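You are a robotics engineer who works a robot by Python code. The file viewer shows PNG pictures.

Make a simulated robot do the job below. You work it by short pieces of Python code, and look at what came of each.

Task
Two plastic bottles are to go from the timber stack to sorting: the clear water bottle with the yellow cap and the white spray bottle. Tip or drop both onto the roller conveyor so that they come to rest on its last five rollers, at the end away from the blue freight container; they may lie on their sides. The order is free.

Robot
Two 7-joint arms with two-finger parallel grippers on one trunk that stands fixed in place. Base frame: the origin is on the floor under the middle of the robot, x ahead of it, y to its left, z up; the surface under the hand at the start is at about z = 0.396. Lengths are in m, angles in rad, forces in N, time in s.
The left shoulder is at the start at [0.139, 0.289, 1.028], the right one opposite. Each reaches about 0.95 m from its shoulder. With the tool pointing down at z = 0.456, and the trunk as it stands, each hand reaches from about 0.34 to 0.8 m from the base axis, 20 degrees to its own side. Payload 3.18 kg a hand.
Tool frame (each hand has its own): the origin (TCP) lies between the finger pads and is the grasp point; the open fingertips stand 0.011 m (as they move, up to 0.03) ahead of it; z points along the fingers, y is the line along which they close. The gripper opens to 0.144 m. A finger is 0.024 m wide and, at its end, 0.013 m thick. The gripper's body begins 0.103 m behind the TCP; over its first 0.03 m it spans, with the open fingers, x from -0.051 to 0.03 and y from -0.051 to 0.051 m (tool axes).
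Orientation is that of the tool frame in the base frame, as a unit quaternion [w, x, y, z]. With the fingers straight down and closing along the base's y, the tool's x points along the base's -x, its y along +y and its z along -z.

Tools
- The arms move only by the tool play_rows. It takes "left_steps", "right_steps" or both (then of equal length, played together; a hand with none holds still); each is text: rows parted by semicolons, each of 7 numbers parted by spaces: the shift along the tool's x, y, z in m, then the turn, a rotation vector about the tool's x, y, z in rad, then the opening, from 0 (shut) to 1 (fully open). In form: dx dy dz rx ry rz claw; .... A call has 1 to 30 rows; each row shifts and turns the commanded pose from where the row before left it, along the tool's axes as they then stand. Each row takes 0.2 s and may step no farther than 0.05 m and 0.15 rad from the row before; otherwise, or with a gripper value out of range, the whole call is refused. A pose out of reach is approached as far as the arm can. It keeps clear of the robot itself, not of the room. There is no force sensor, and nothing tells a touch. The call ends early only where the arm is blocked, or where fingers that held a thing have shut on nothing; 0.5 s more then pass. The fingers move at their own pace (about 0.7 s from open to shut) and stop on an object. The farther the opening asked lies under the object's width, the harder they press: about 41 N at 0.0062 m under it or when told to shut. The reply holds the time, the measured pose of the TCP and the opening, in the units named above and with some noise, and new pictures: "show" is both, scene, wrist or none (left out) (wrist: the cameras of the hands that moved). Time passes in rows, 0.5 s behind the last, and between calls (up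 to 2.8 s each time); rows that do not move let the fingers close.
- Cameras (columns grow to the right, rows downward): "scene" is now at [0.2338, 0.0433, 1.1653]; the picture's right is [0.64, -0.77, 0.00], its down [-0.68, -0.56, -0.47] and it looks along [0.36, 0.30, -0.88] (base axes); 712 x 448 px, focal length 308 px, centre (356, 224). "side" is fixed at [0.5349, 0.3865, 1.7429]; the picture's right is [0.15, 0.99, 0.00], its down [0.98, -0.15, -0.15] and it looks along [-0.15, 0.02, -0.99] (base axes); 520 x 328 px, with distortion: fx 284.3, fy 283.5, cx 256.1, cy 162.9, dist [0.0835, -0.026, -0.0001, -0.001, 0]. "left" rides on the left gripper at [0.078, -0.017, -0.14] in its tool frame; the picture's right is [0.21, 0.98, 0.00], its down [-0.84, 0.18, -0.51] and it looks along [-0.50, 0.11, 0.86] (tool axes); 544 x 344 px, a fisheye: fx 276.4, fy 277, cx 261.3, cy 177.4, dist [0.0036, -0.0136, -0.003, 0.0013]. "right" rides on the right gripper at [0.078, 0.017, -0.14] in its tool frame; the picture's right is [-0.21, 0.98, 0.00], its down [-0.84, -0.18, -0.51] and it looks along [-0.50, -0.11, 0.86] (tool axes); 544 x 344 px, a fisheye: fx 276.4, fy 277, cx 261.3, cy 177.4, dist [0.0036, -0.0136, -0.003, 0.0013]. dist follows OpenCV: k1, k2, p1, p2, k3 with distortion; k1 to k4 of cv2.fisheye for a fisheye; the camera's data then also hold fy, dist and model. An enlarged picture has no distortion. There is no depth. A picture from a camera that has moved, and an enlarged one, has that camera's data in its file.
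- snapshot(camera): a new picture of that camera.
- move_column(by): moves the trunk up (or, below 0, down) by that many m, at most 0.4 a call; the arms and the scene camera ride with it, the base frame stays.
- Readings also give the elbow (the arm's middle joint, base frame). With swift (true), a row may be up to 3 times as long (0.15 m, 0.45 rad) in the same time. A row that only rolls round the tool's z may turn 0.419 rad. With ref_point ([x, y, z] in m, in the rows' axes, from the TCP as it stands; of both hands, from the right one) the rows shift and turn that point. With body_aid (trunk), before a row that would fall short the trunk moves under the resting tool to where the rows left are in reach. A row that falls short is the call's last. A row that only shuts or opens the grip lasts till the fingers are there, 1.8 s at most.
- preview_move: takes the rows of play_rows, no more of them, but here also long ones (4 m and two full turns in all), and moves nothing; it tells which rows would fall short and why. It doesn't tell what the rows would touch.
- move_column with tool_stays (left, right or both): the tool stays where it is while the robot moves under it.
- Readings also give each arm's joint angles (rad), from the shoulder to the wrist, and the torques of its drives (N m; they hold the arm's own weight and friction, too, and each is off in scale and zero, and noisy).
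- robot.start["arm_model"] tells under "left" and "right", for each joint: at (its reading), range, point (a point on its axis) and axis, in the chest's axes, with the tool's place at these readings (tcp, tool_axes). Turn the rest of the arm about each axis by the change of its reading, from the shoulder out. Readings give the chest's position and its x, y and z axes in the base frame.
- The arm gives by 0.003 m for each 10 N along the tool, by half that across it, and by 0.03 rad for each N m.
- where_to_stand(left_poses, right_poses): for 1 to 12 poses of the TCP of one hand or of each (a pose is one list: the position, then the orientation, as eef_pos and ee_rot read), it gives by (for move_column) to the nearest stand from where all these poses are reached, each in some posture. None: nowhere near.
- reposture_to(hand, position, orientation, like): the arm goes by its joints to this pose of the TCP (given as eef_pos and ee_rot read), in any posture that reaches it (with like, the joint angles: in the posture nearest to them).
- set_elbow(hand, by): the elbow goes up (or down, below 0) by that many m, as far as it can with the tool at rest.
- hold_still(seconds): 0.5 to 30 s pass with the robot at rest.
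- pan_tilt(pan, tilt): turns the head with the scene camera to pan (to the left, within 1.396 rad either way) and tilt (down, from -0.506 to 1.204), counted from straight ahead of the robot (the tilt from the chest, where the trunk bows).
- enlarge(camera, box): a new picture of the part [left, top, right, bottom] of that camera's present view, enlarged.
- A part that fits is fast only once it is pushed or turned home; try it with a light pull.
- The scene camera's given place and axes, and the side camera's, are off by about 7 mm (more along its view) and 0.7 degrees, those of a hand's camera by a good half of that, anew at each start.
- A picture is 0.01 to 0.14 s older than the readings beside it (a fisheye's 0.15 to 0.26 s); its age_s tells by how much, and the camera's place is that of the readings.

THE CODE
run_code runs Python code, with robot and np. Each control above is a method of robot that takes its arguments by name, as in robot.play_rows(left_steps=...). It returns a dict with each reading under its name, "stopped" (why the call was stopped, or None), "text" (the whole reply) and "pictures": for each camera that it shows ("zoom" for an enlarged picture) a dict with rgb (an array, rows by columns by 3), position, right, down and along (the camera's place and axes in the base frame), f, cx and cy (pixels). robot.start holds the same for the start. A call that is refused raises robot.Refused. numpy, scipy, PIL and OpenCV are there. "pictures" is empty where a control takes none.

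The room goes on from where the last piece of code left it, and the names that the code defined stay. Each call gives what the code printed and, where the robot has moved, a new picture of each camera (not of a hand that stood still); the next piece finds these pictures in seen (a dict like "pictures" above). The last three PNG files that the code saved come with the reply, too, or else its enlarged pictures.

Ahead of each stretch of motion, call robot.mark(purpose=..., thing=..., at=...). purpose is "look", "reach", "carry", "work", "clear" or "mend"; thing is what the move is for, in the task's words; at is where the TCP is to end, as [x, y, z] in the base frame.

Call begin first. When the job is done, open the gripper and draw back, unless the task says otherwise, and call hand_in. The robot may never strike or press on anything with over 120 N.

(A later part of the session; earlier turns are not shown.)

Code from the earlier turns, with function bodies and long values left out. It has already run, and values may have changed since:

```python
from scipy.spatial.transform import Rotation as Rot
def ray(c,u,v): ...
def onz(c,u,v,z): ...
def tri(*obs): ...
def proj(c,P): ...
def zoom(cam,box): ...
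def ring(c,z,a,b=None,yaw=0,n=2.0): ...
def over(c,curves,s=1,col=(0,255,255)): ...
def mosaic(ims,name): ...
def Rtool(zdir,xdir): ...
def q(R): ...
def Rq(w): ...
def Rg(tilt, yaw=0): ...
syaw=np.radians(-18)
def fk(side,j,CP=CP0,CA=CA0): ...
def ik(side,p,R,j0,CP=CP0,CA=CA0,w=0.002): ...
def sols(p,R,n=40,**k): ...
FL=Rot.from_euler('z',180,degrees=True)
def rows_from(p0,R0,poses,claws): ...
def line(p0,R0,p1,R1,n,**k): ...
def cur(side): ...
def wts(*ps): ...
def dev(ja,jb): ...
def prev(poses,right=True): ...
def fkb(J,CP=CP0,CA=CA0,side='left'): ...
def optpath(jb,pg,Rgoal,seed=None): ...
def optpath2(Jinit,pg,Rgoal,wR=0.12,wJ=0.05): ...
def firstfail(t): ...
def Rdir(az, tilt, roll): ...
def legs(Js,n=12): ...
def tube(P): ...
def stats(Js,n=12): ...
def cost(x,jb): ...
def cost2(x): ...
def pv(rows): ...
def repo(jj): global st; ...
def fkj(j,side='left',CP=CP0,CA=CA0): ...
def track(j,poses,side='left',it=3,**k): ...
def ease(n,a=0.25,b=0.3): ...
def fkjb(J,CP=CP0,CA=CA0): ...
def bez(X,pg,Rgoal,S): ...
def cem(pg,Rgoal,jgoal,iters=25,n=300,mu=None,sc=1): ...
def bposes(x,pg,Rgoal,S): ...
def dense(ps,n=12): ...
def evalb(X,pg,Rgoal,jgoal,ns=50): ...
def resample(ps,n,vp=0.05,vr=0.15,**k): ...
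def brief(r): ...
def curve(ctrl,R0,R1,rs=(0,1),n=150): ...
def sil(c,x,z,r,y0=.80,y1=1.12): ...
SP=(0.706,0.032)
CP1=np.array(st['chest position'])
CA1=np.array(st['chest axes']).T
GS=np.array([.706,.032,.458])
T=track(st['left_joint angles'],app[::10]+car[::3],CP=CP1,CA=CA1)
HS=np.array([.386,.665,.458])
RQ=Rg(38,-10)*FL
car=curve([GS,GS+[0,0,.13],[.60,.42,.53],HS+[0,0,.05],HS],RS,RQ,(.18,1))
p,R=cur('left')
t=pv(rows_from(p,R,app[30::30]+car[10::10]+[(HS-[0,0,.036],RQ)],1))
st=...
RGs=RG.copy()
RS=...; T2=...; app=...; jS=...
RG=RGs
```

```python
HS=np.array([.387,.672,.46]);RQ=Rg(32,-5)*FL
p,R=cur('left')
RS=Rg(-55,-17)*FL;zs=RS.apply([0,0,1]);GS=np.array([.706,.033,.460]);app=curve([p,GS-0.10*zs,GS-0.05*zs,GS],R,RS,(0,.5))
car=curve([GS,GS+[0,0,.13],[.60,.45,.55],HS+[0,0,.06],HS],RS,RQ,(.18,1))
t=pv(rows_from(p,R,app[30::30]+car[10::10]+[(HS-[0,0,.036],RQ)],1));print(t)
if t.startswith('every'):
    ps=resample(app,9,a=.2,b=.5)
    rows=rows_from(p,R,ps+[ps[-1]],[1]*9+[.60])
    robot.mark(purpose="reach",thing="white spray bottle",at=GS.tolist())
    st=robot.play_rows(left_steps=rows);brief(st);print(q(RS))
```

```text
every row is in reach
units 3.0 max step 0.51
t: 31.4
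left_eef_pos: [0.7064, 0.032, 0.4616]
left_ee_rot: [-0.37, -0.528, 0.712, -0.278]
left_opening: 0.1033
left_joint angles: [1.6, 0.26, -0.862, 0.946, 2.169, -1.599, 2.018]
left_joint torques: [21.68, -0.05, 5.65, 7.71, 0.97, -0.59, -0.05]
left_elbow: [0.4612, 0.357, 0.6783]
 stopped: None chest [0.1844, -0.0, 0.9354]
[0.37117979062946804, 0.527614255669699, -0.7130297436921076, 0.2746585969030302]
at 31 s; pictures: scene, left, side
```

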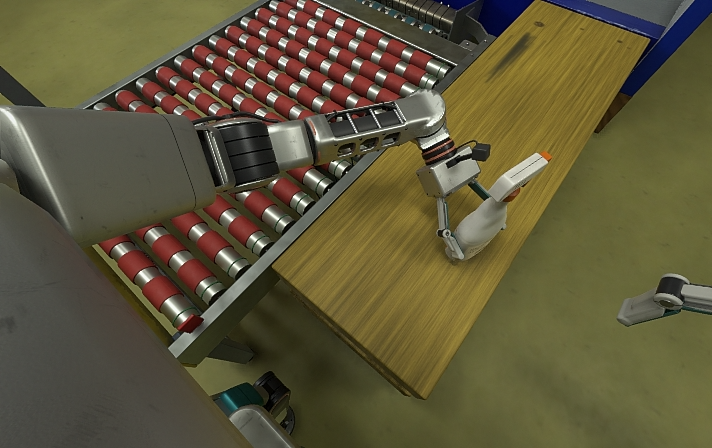

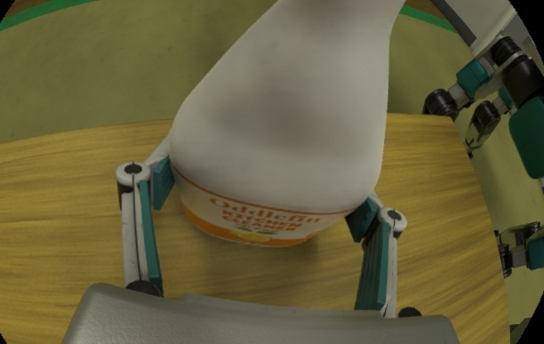

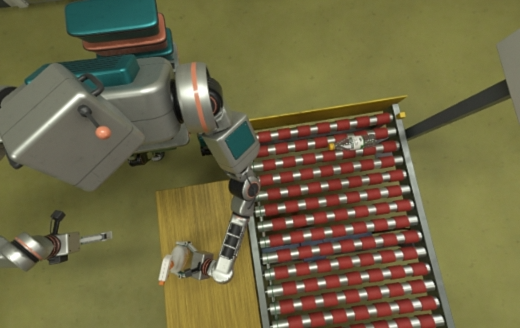

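```python
p,R=cur('left');HS=np.array([.387,.672,.47])
ps=resample(curve([p,p+[0,0,.14],[.60,.45,.56],HS+[0,0,.07],HS],R,RQ,(.18,.98)),26,a=.2,b=.28)
loc=R.inv().apply(ring(SP,.376,.052,.027,syaw,2.6)-p)
lows=[(pp+RR.apply(loc))[:,2].min() for pp,RR in ps];print(np.round(lows,3))
rows=rows_from(p,R,ps,.60);t=pv(rows);print(t)
if t.startswith('every') and min(lows[5:])>.42:
    robot.mark(purpose="carry",thing="white spray bottle",at=[.387,.672,.425])
    st=robot.play_rows(left_steps=rows);brief(st)
```

```text
units 15.7 max step 0.792
[0.38  0.391 0.408 0.426 0.442 0.453 0.46  0.464 0.465 0.466 0.466 0.466
 0.466 0.466 0.466 0.467 0.467 0.468 0.469 0.469 0.467 0.464 0.457 0.449
 0.441 0.439]
every row is in reach
t: 37.3
left_eef_pos: [0.3876, 0.6729, 0.4716]
left_ee_rot: [0.199, -0.647, 0.711, 0.19]
left_opening: 0.1027
left_joint angles: [0.997, 1.73, -1.138, 2.147, 0.932, -1.3, 2.866]
left_joint torques: [6.38, 20.29, 6.81, 3.57, -0.5, -1.11, -0.03]
left_elbow: [0.2082, 0.6519, 0.9538]
 stopped: None chest [0.1842, 0.0011, 0.9356]
at 37 s; pictures: scene, left, side
```

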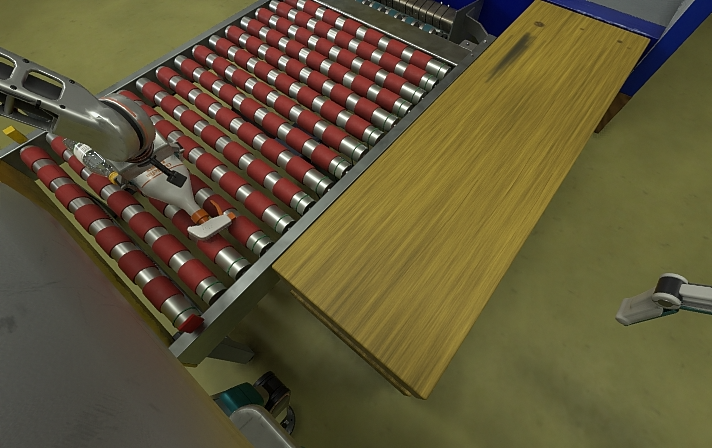

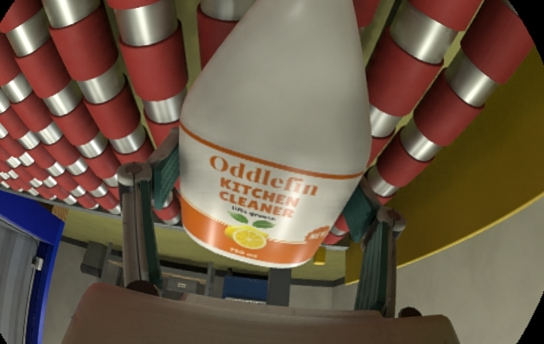

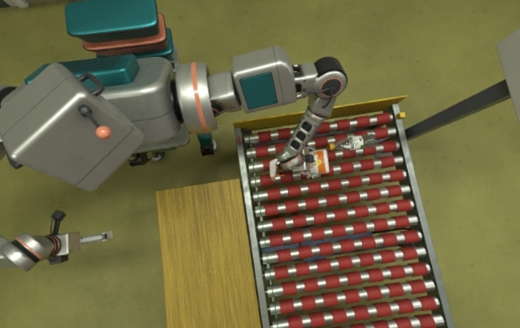

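```python
L5=seen['left']
Zn=zoom("scene",[100,130,270,260]);Zo=zoom("side",[255,130,355,195])
p,R=cur('left');ims=[]
Pg=np.array([0.7064,0.032,0.4616]);Rgr=Rq([-0.37,-0.528,0.712,-0.278])
seam=np.array([[.7459,.021,.662],[.684,.040,.660]])
model=[ring(SP,.379,.048,.025,syaw,2.6),ring(SP,.472,.053,.027,syaw,2.6),ring(SP,.602,.016),seam]
def held(ang): return [p+(R*Rot.from_euler('y',ang,degrees=True)*Rgr.inv()).apply(m-Pg) for m in model]
for ang in (0,10,15,20,25): print(ang,held(ang)[3])
im1=Zn['rgb'];im2=L5['rgb']
c1=dict(Zn);c2=dict(L5)
c1['rgb']=over(c1,held(10));im1=over(c1,held(20),1.5,(255,255,0))
mosaic([im1],'a.png');mosaic([over(L5,held(10),1.6),over(L5,held(20),1.6,(255,255,0))],'b.png');mosaic([over(Zo,held(18),2)],'c.png')
```

```text
0 [[0.4115 0.47   0.4821]
 [0.3472 0.4776 0.4832]]
10 [[0.4124 0.4749 0.5167]
 [0.3481 0.4825 0.5175]]
15 [[0.413  0.4796 0.5335]
 [0.3487 0.4871 0.5341]]
20 [[0.4138 0.4857 0.5498]
 [0.3495 0.4932 0.5503]]
25 [[0.4147 0.4932 0.5656]
 [0.3503 0.5007 0.5659]]
at 37 s; pictures: a.png, b.png, c.png
```

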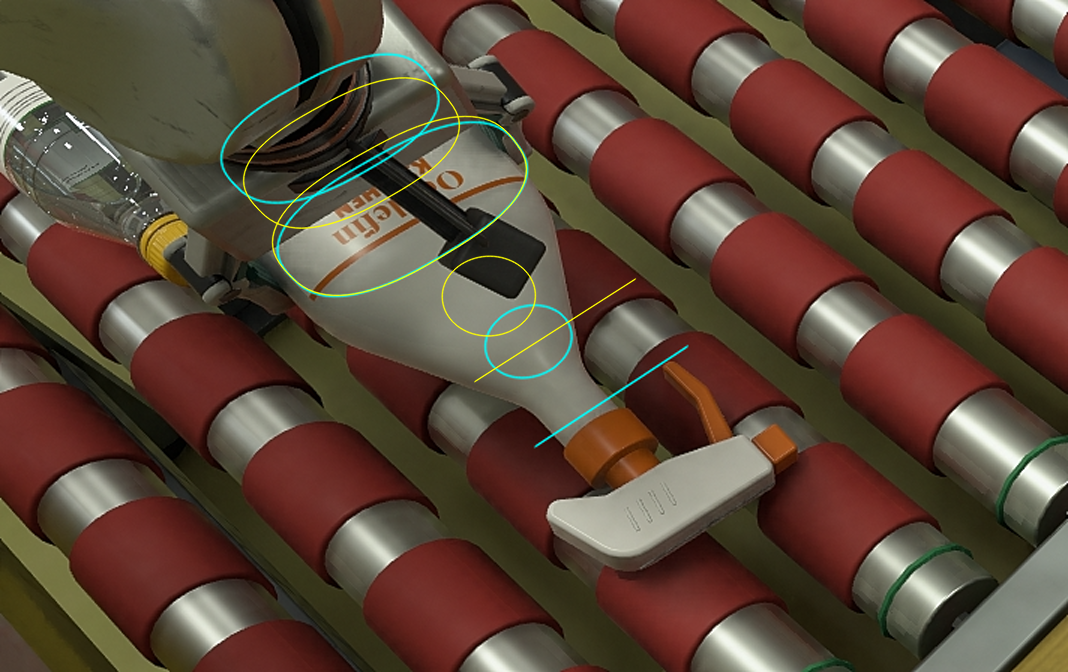

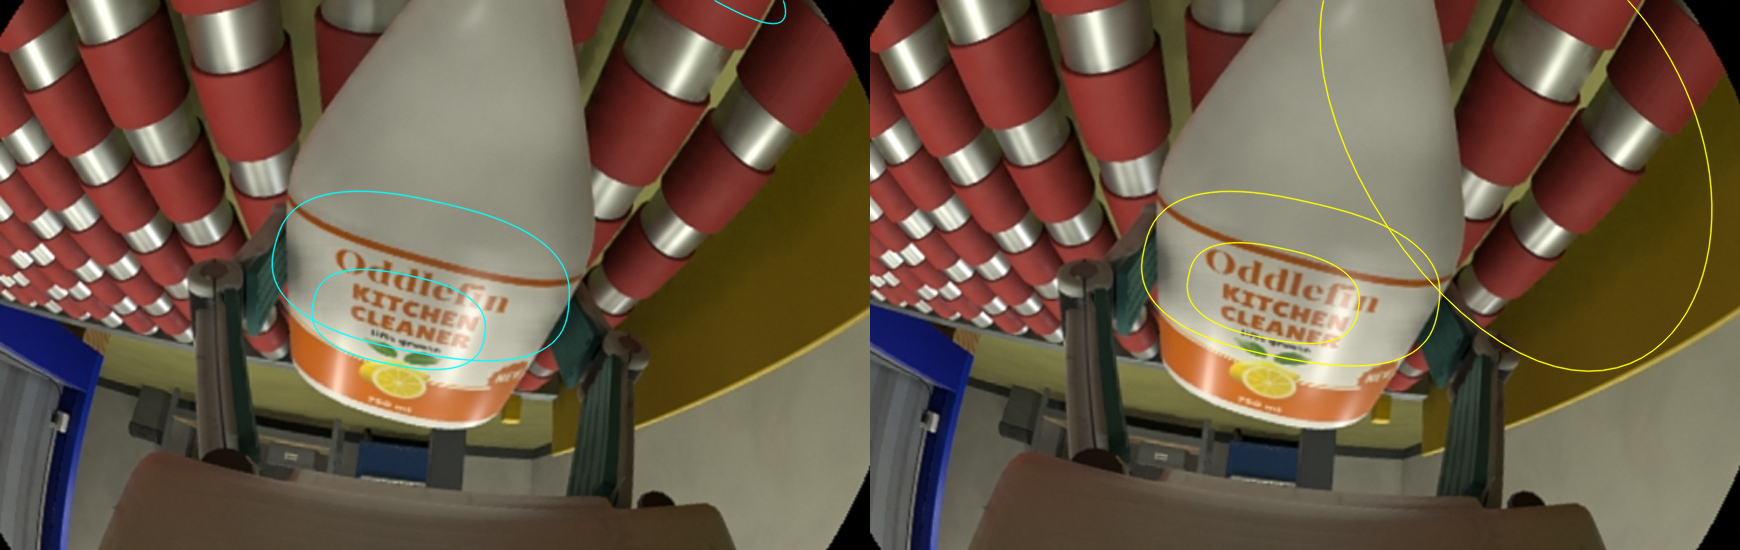

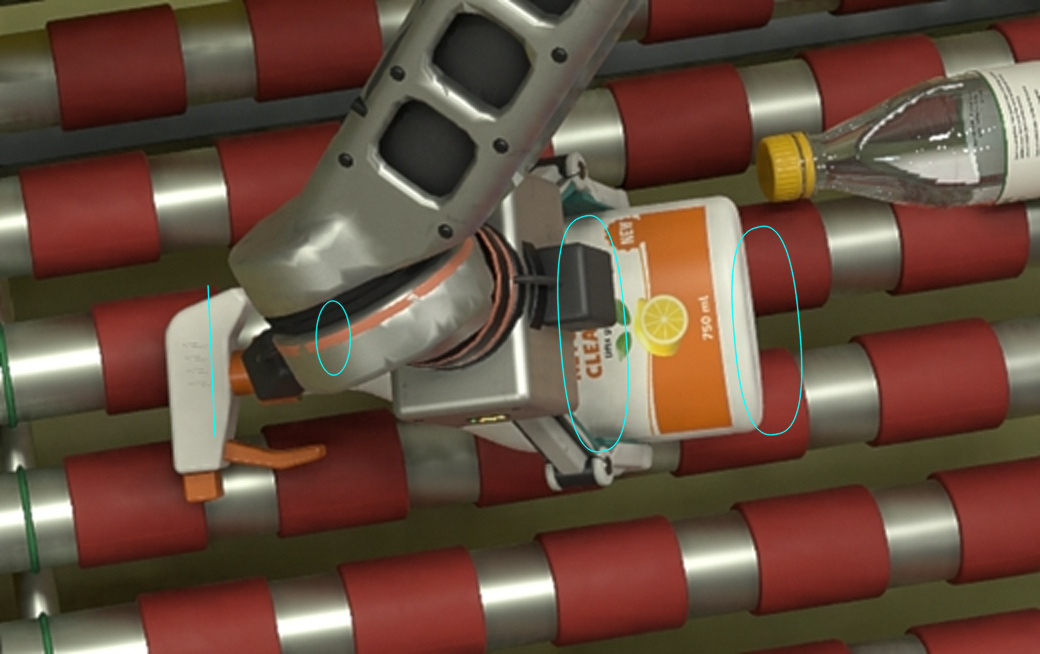

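```python
print('nozzle',tri((Zn,775/1.5,443/1.5),(Zo,203/2,487/2)),'trigger tip',tri((Zn,670/1.5,366/1.5),(Zo,323/2,452/2)))
for ang in (-15,-20,-25): print(ang,held(ang)[3][:,2])
mosaic([over(Zn,held(-20),1.2),over(L5,held(-20),1.6)],'a.png')
```

```text
nozzle (array([0.4215, 0.4846, 0.4185]), [0.0018, 0.0018]) trigger tip (array([0.4153, 0.5406, 0.4335]), [0.0018, 0.0018])
-15 [0.43   0.4316]
-20 [0.4131 0.4148]
-25 [0.3966 0.3984]
at 37 s; pictures: a.png
```

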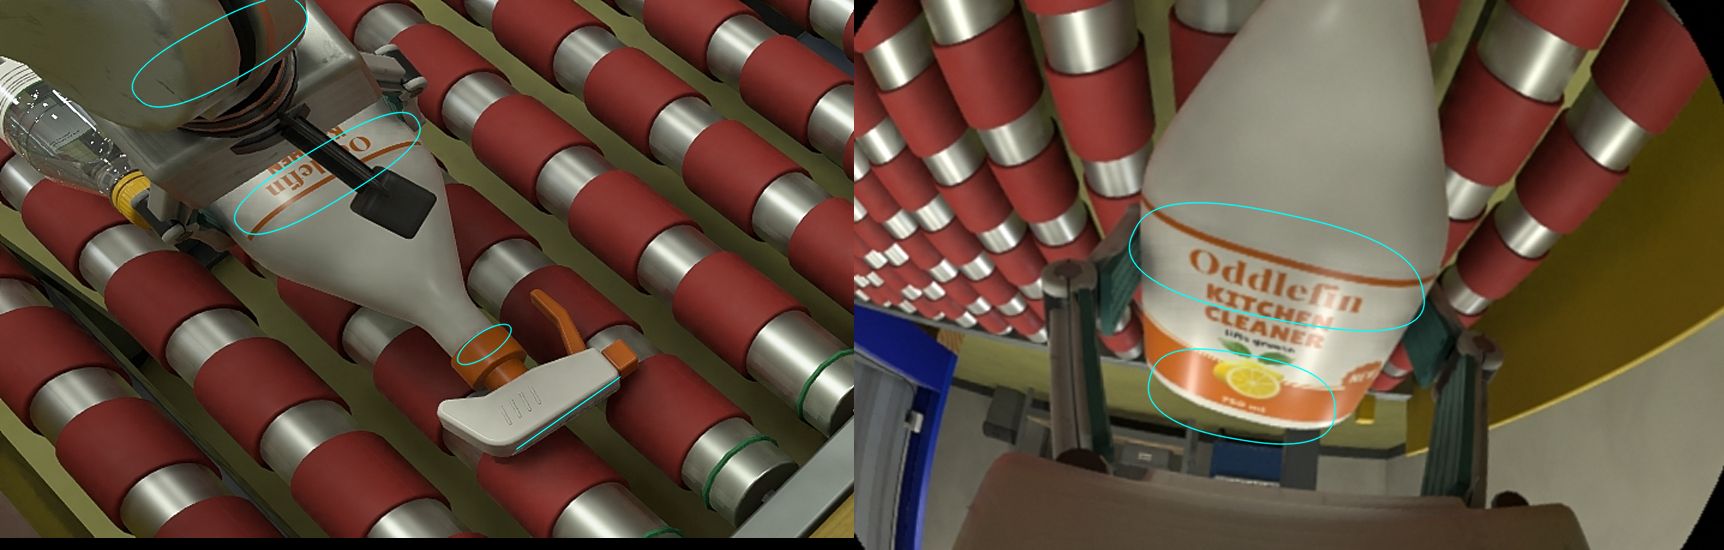

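```python
p,R=cur('left');PS=np.array([.386,.681,.422]);RE=Rg(19,-4)*FL
ps=line(p,R,PS,RE,6,a=.25,b=.55)
rows=rows_from(p,R,ps+[ps[-1]],[.6]*6+[.96]);t=pv(rows);print(t)
if t.startswith('every'):
    robot.mark(purpose="carry",thing="white spray bottle",at=PS.tolist())
    st=robot.play_rows(left_steps=rows);brief(st)
```

```text
every row is in reach
t: 39.2
left_eef_pos: [0.3878, 0.6807, 0.4209]
left_ee_rot: [0.126, -0.672, 0.721, 0.111]
left_opening: 0.138
left_joint angles: [0.969, 1.707, -1.157, 1.953, 1.005, -0.901, 2.571]
left_joint torques: [6.58, 19.81, 5.82, 2.08, -0.13, -0.6, -0.07]
left_elbow: [0.2093, 0.6536, 0.9434]
 stopped: None chest [0.1841, 0.0008, 0.9356]
at 39 s; pictures: scene, left, side
```

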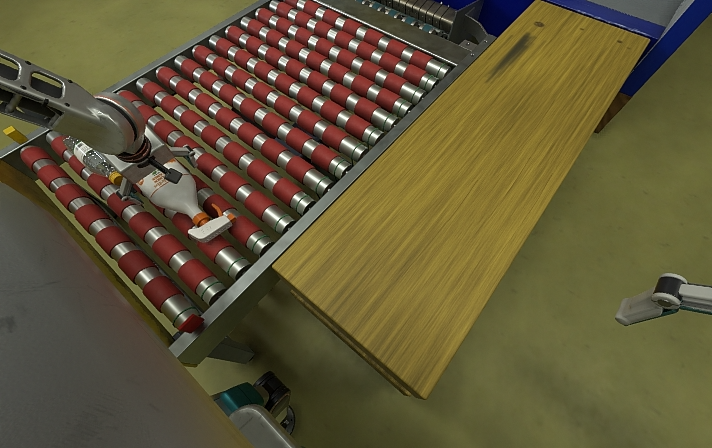

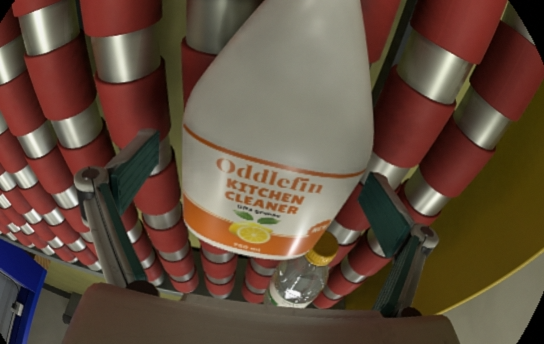

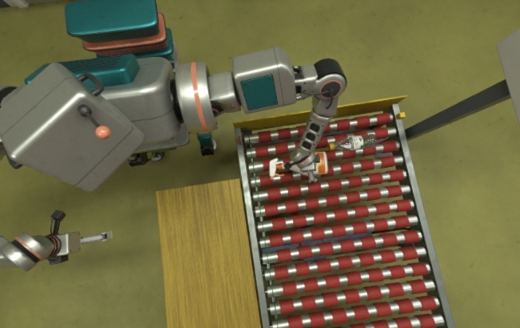

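```python
p,R=cur('left');E=np.array([.47,.69,.60])
ps=resample(curve([p,p+[0,0,.13],E],R,Rg(8,-4)*FL,(.3,1)),8,a=.25,b=.35)
rows=rows_from(p,R,ps,1);t=pv(rows);print(t)
if t.startswith('every'):
    robot.mark(purpose="clear",thing="white spray bottle",at=E.tolist())
    st=robot.play_rows(left_steps=rows);brief(st)
Zp=zoom("side",[228,95,420,215]);Zq=zoom("scene",[0,110,310,370])
```

```text
units 4.1 max step 0.739
every row is in reach
t: 41.6
left_eef_pos: [0.4685, 0.69, 0.6005]
left_ee_rot: [0.05, -0.68, 0.73, 0.05]
left_opening: 0.1441
left_joint angles: [1.063, 1.963, -0.82, 1.89, 1.946, -1.11, 1.93]
left_joint torques: [6.5, 19.79, 9.21, -1.79, -0.04, -0.46, -0.09]
left_elbow: [0.191, 0.6328, 1.0413]
 stopped: None chest [0.1839, 0.0008, 0.936]
at 42 s; pictures: scene, left, side, 206_zoom.png, 207_zoom.png
```

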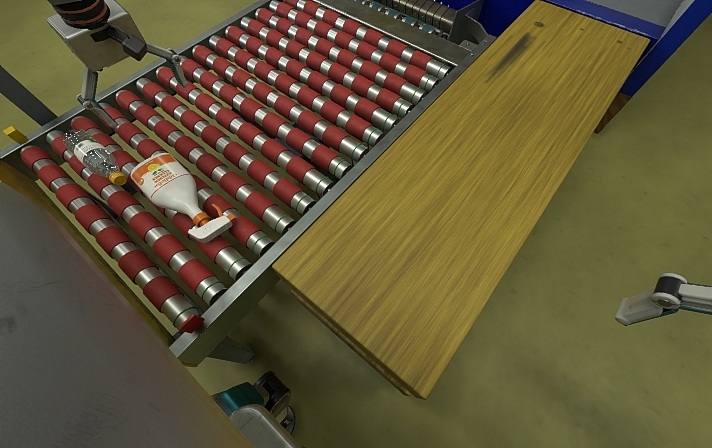

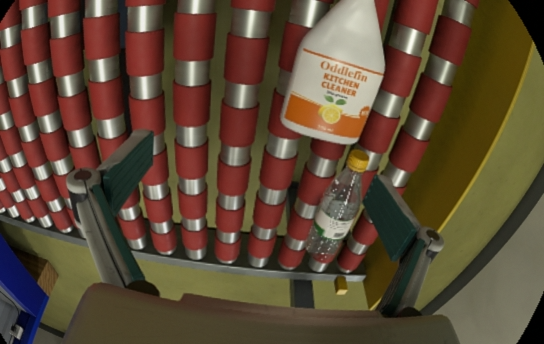

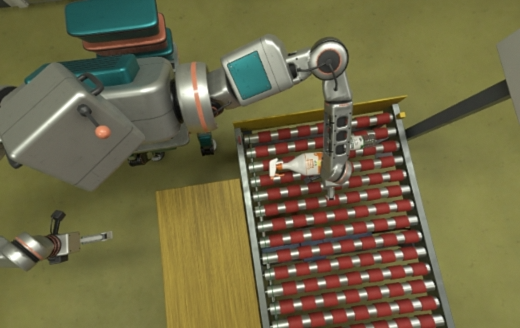

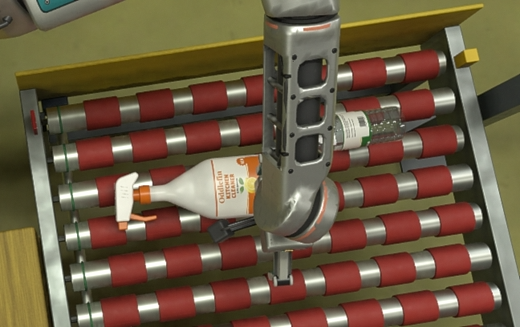

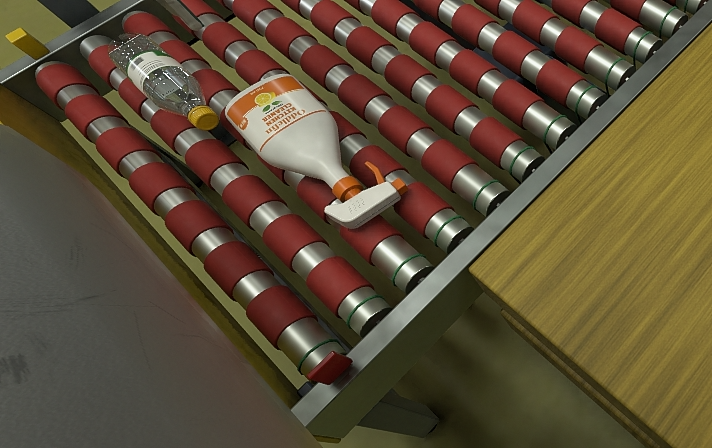

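Request:
hand_in()

```text
Handed in.
```

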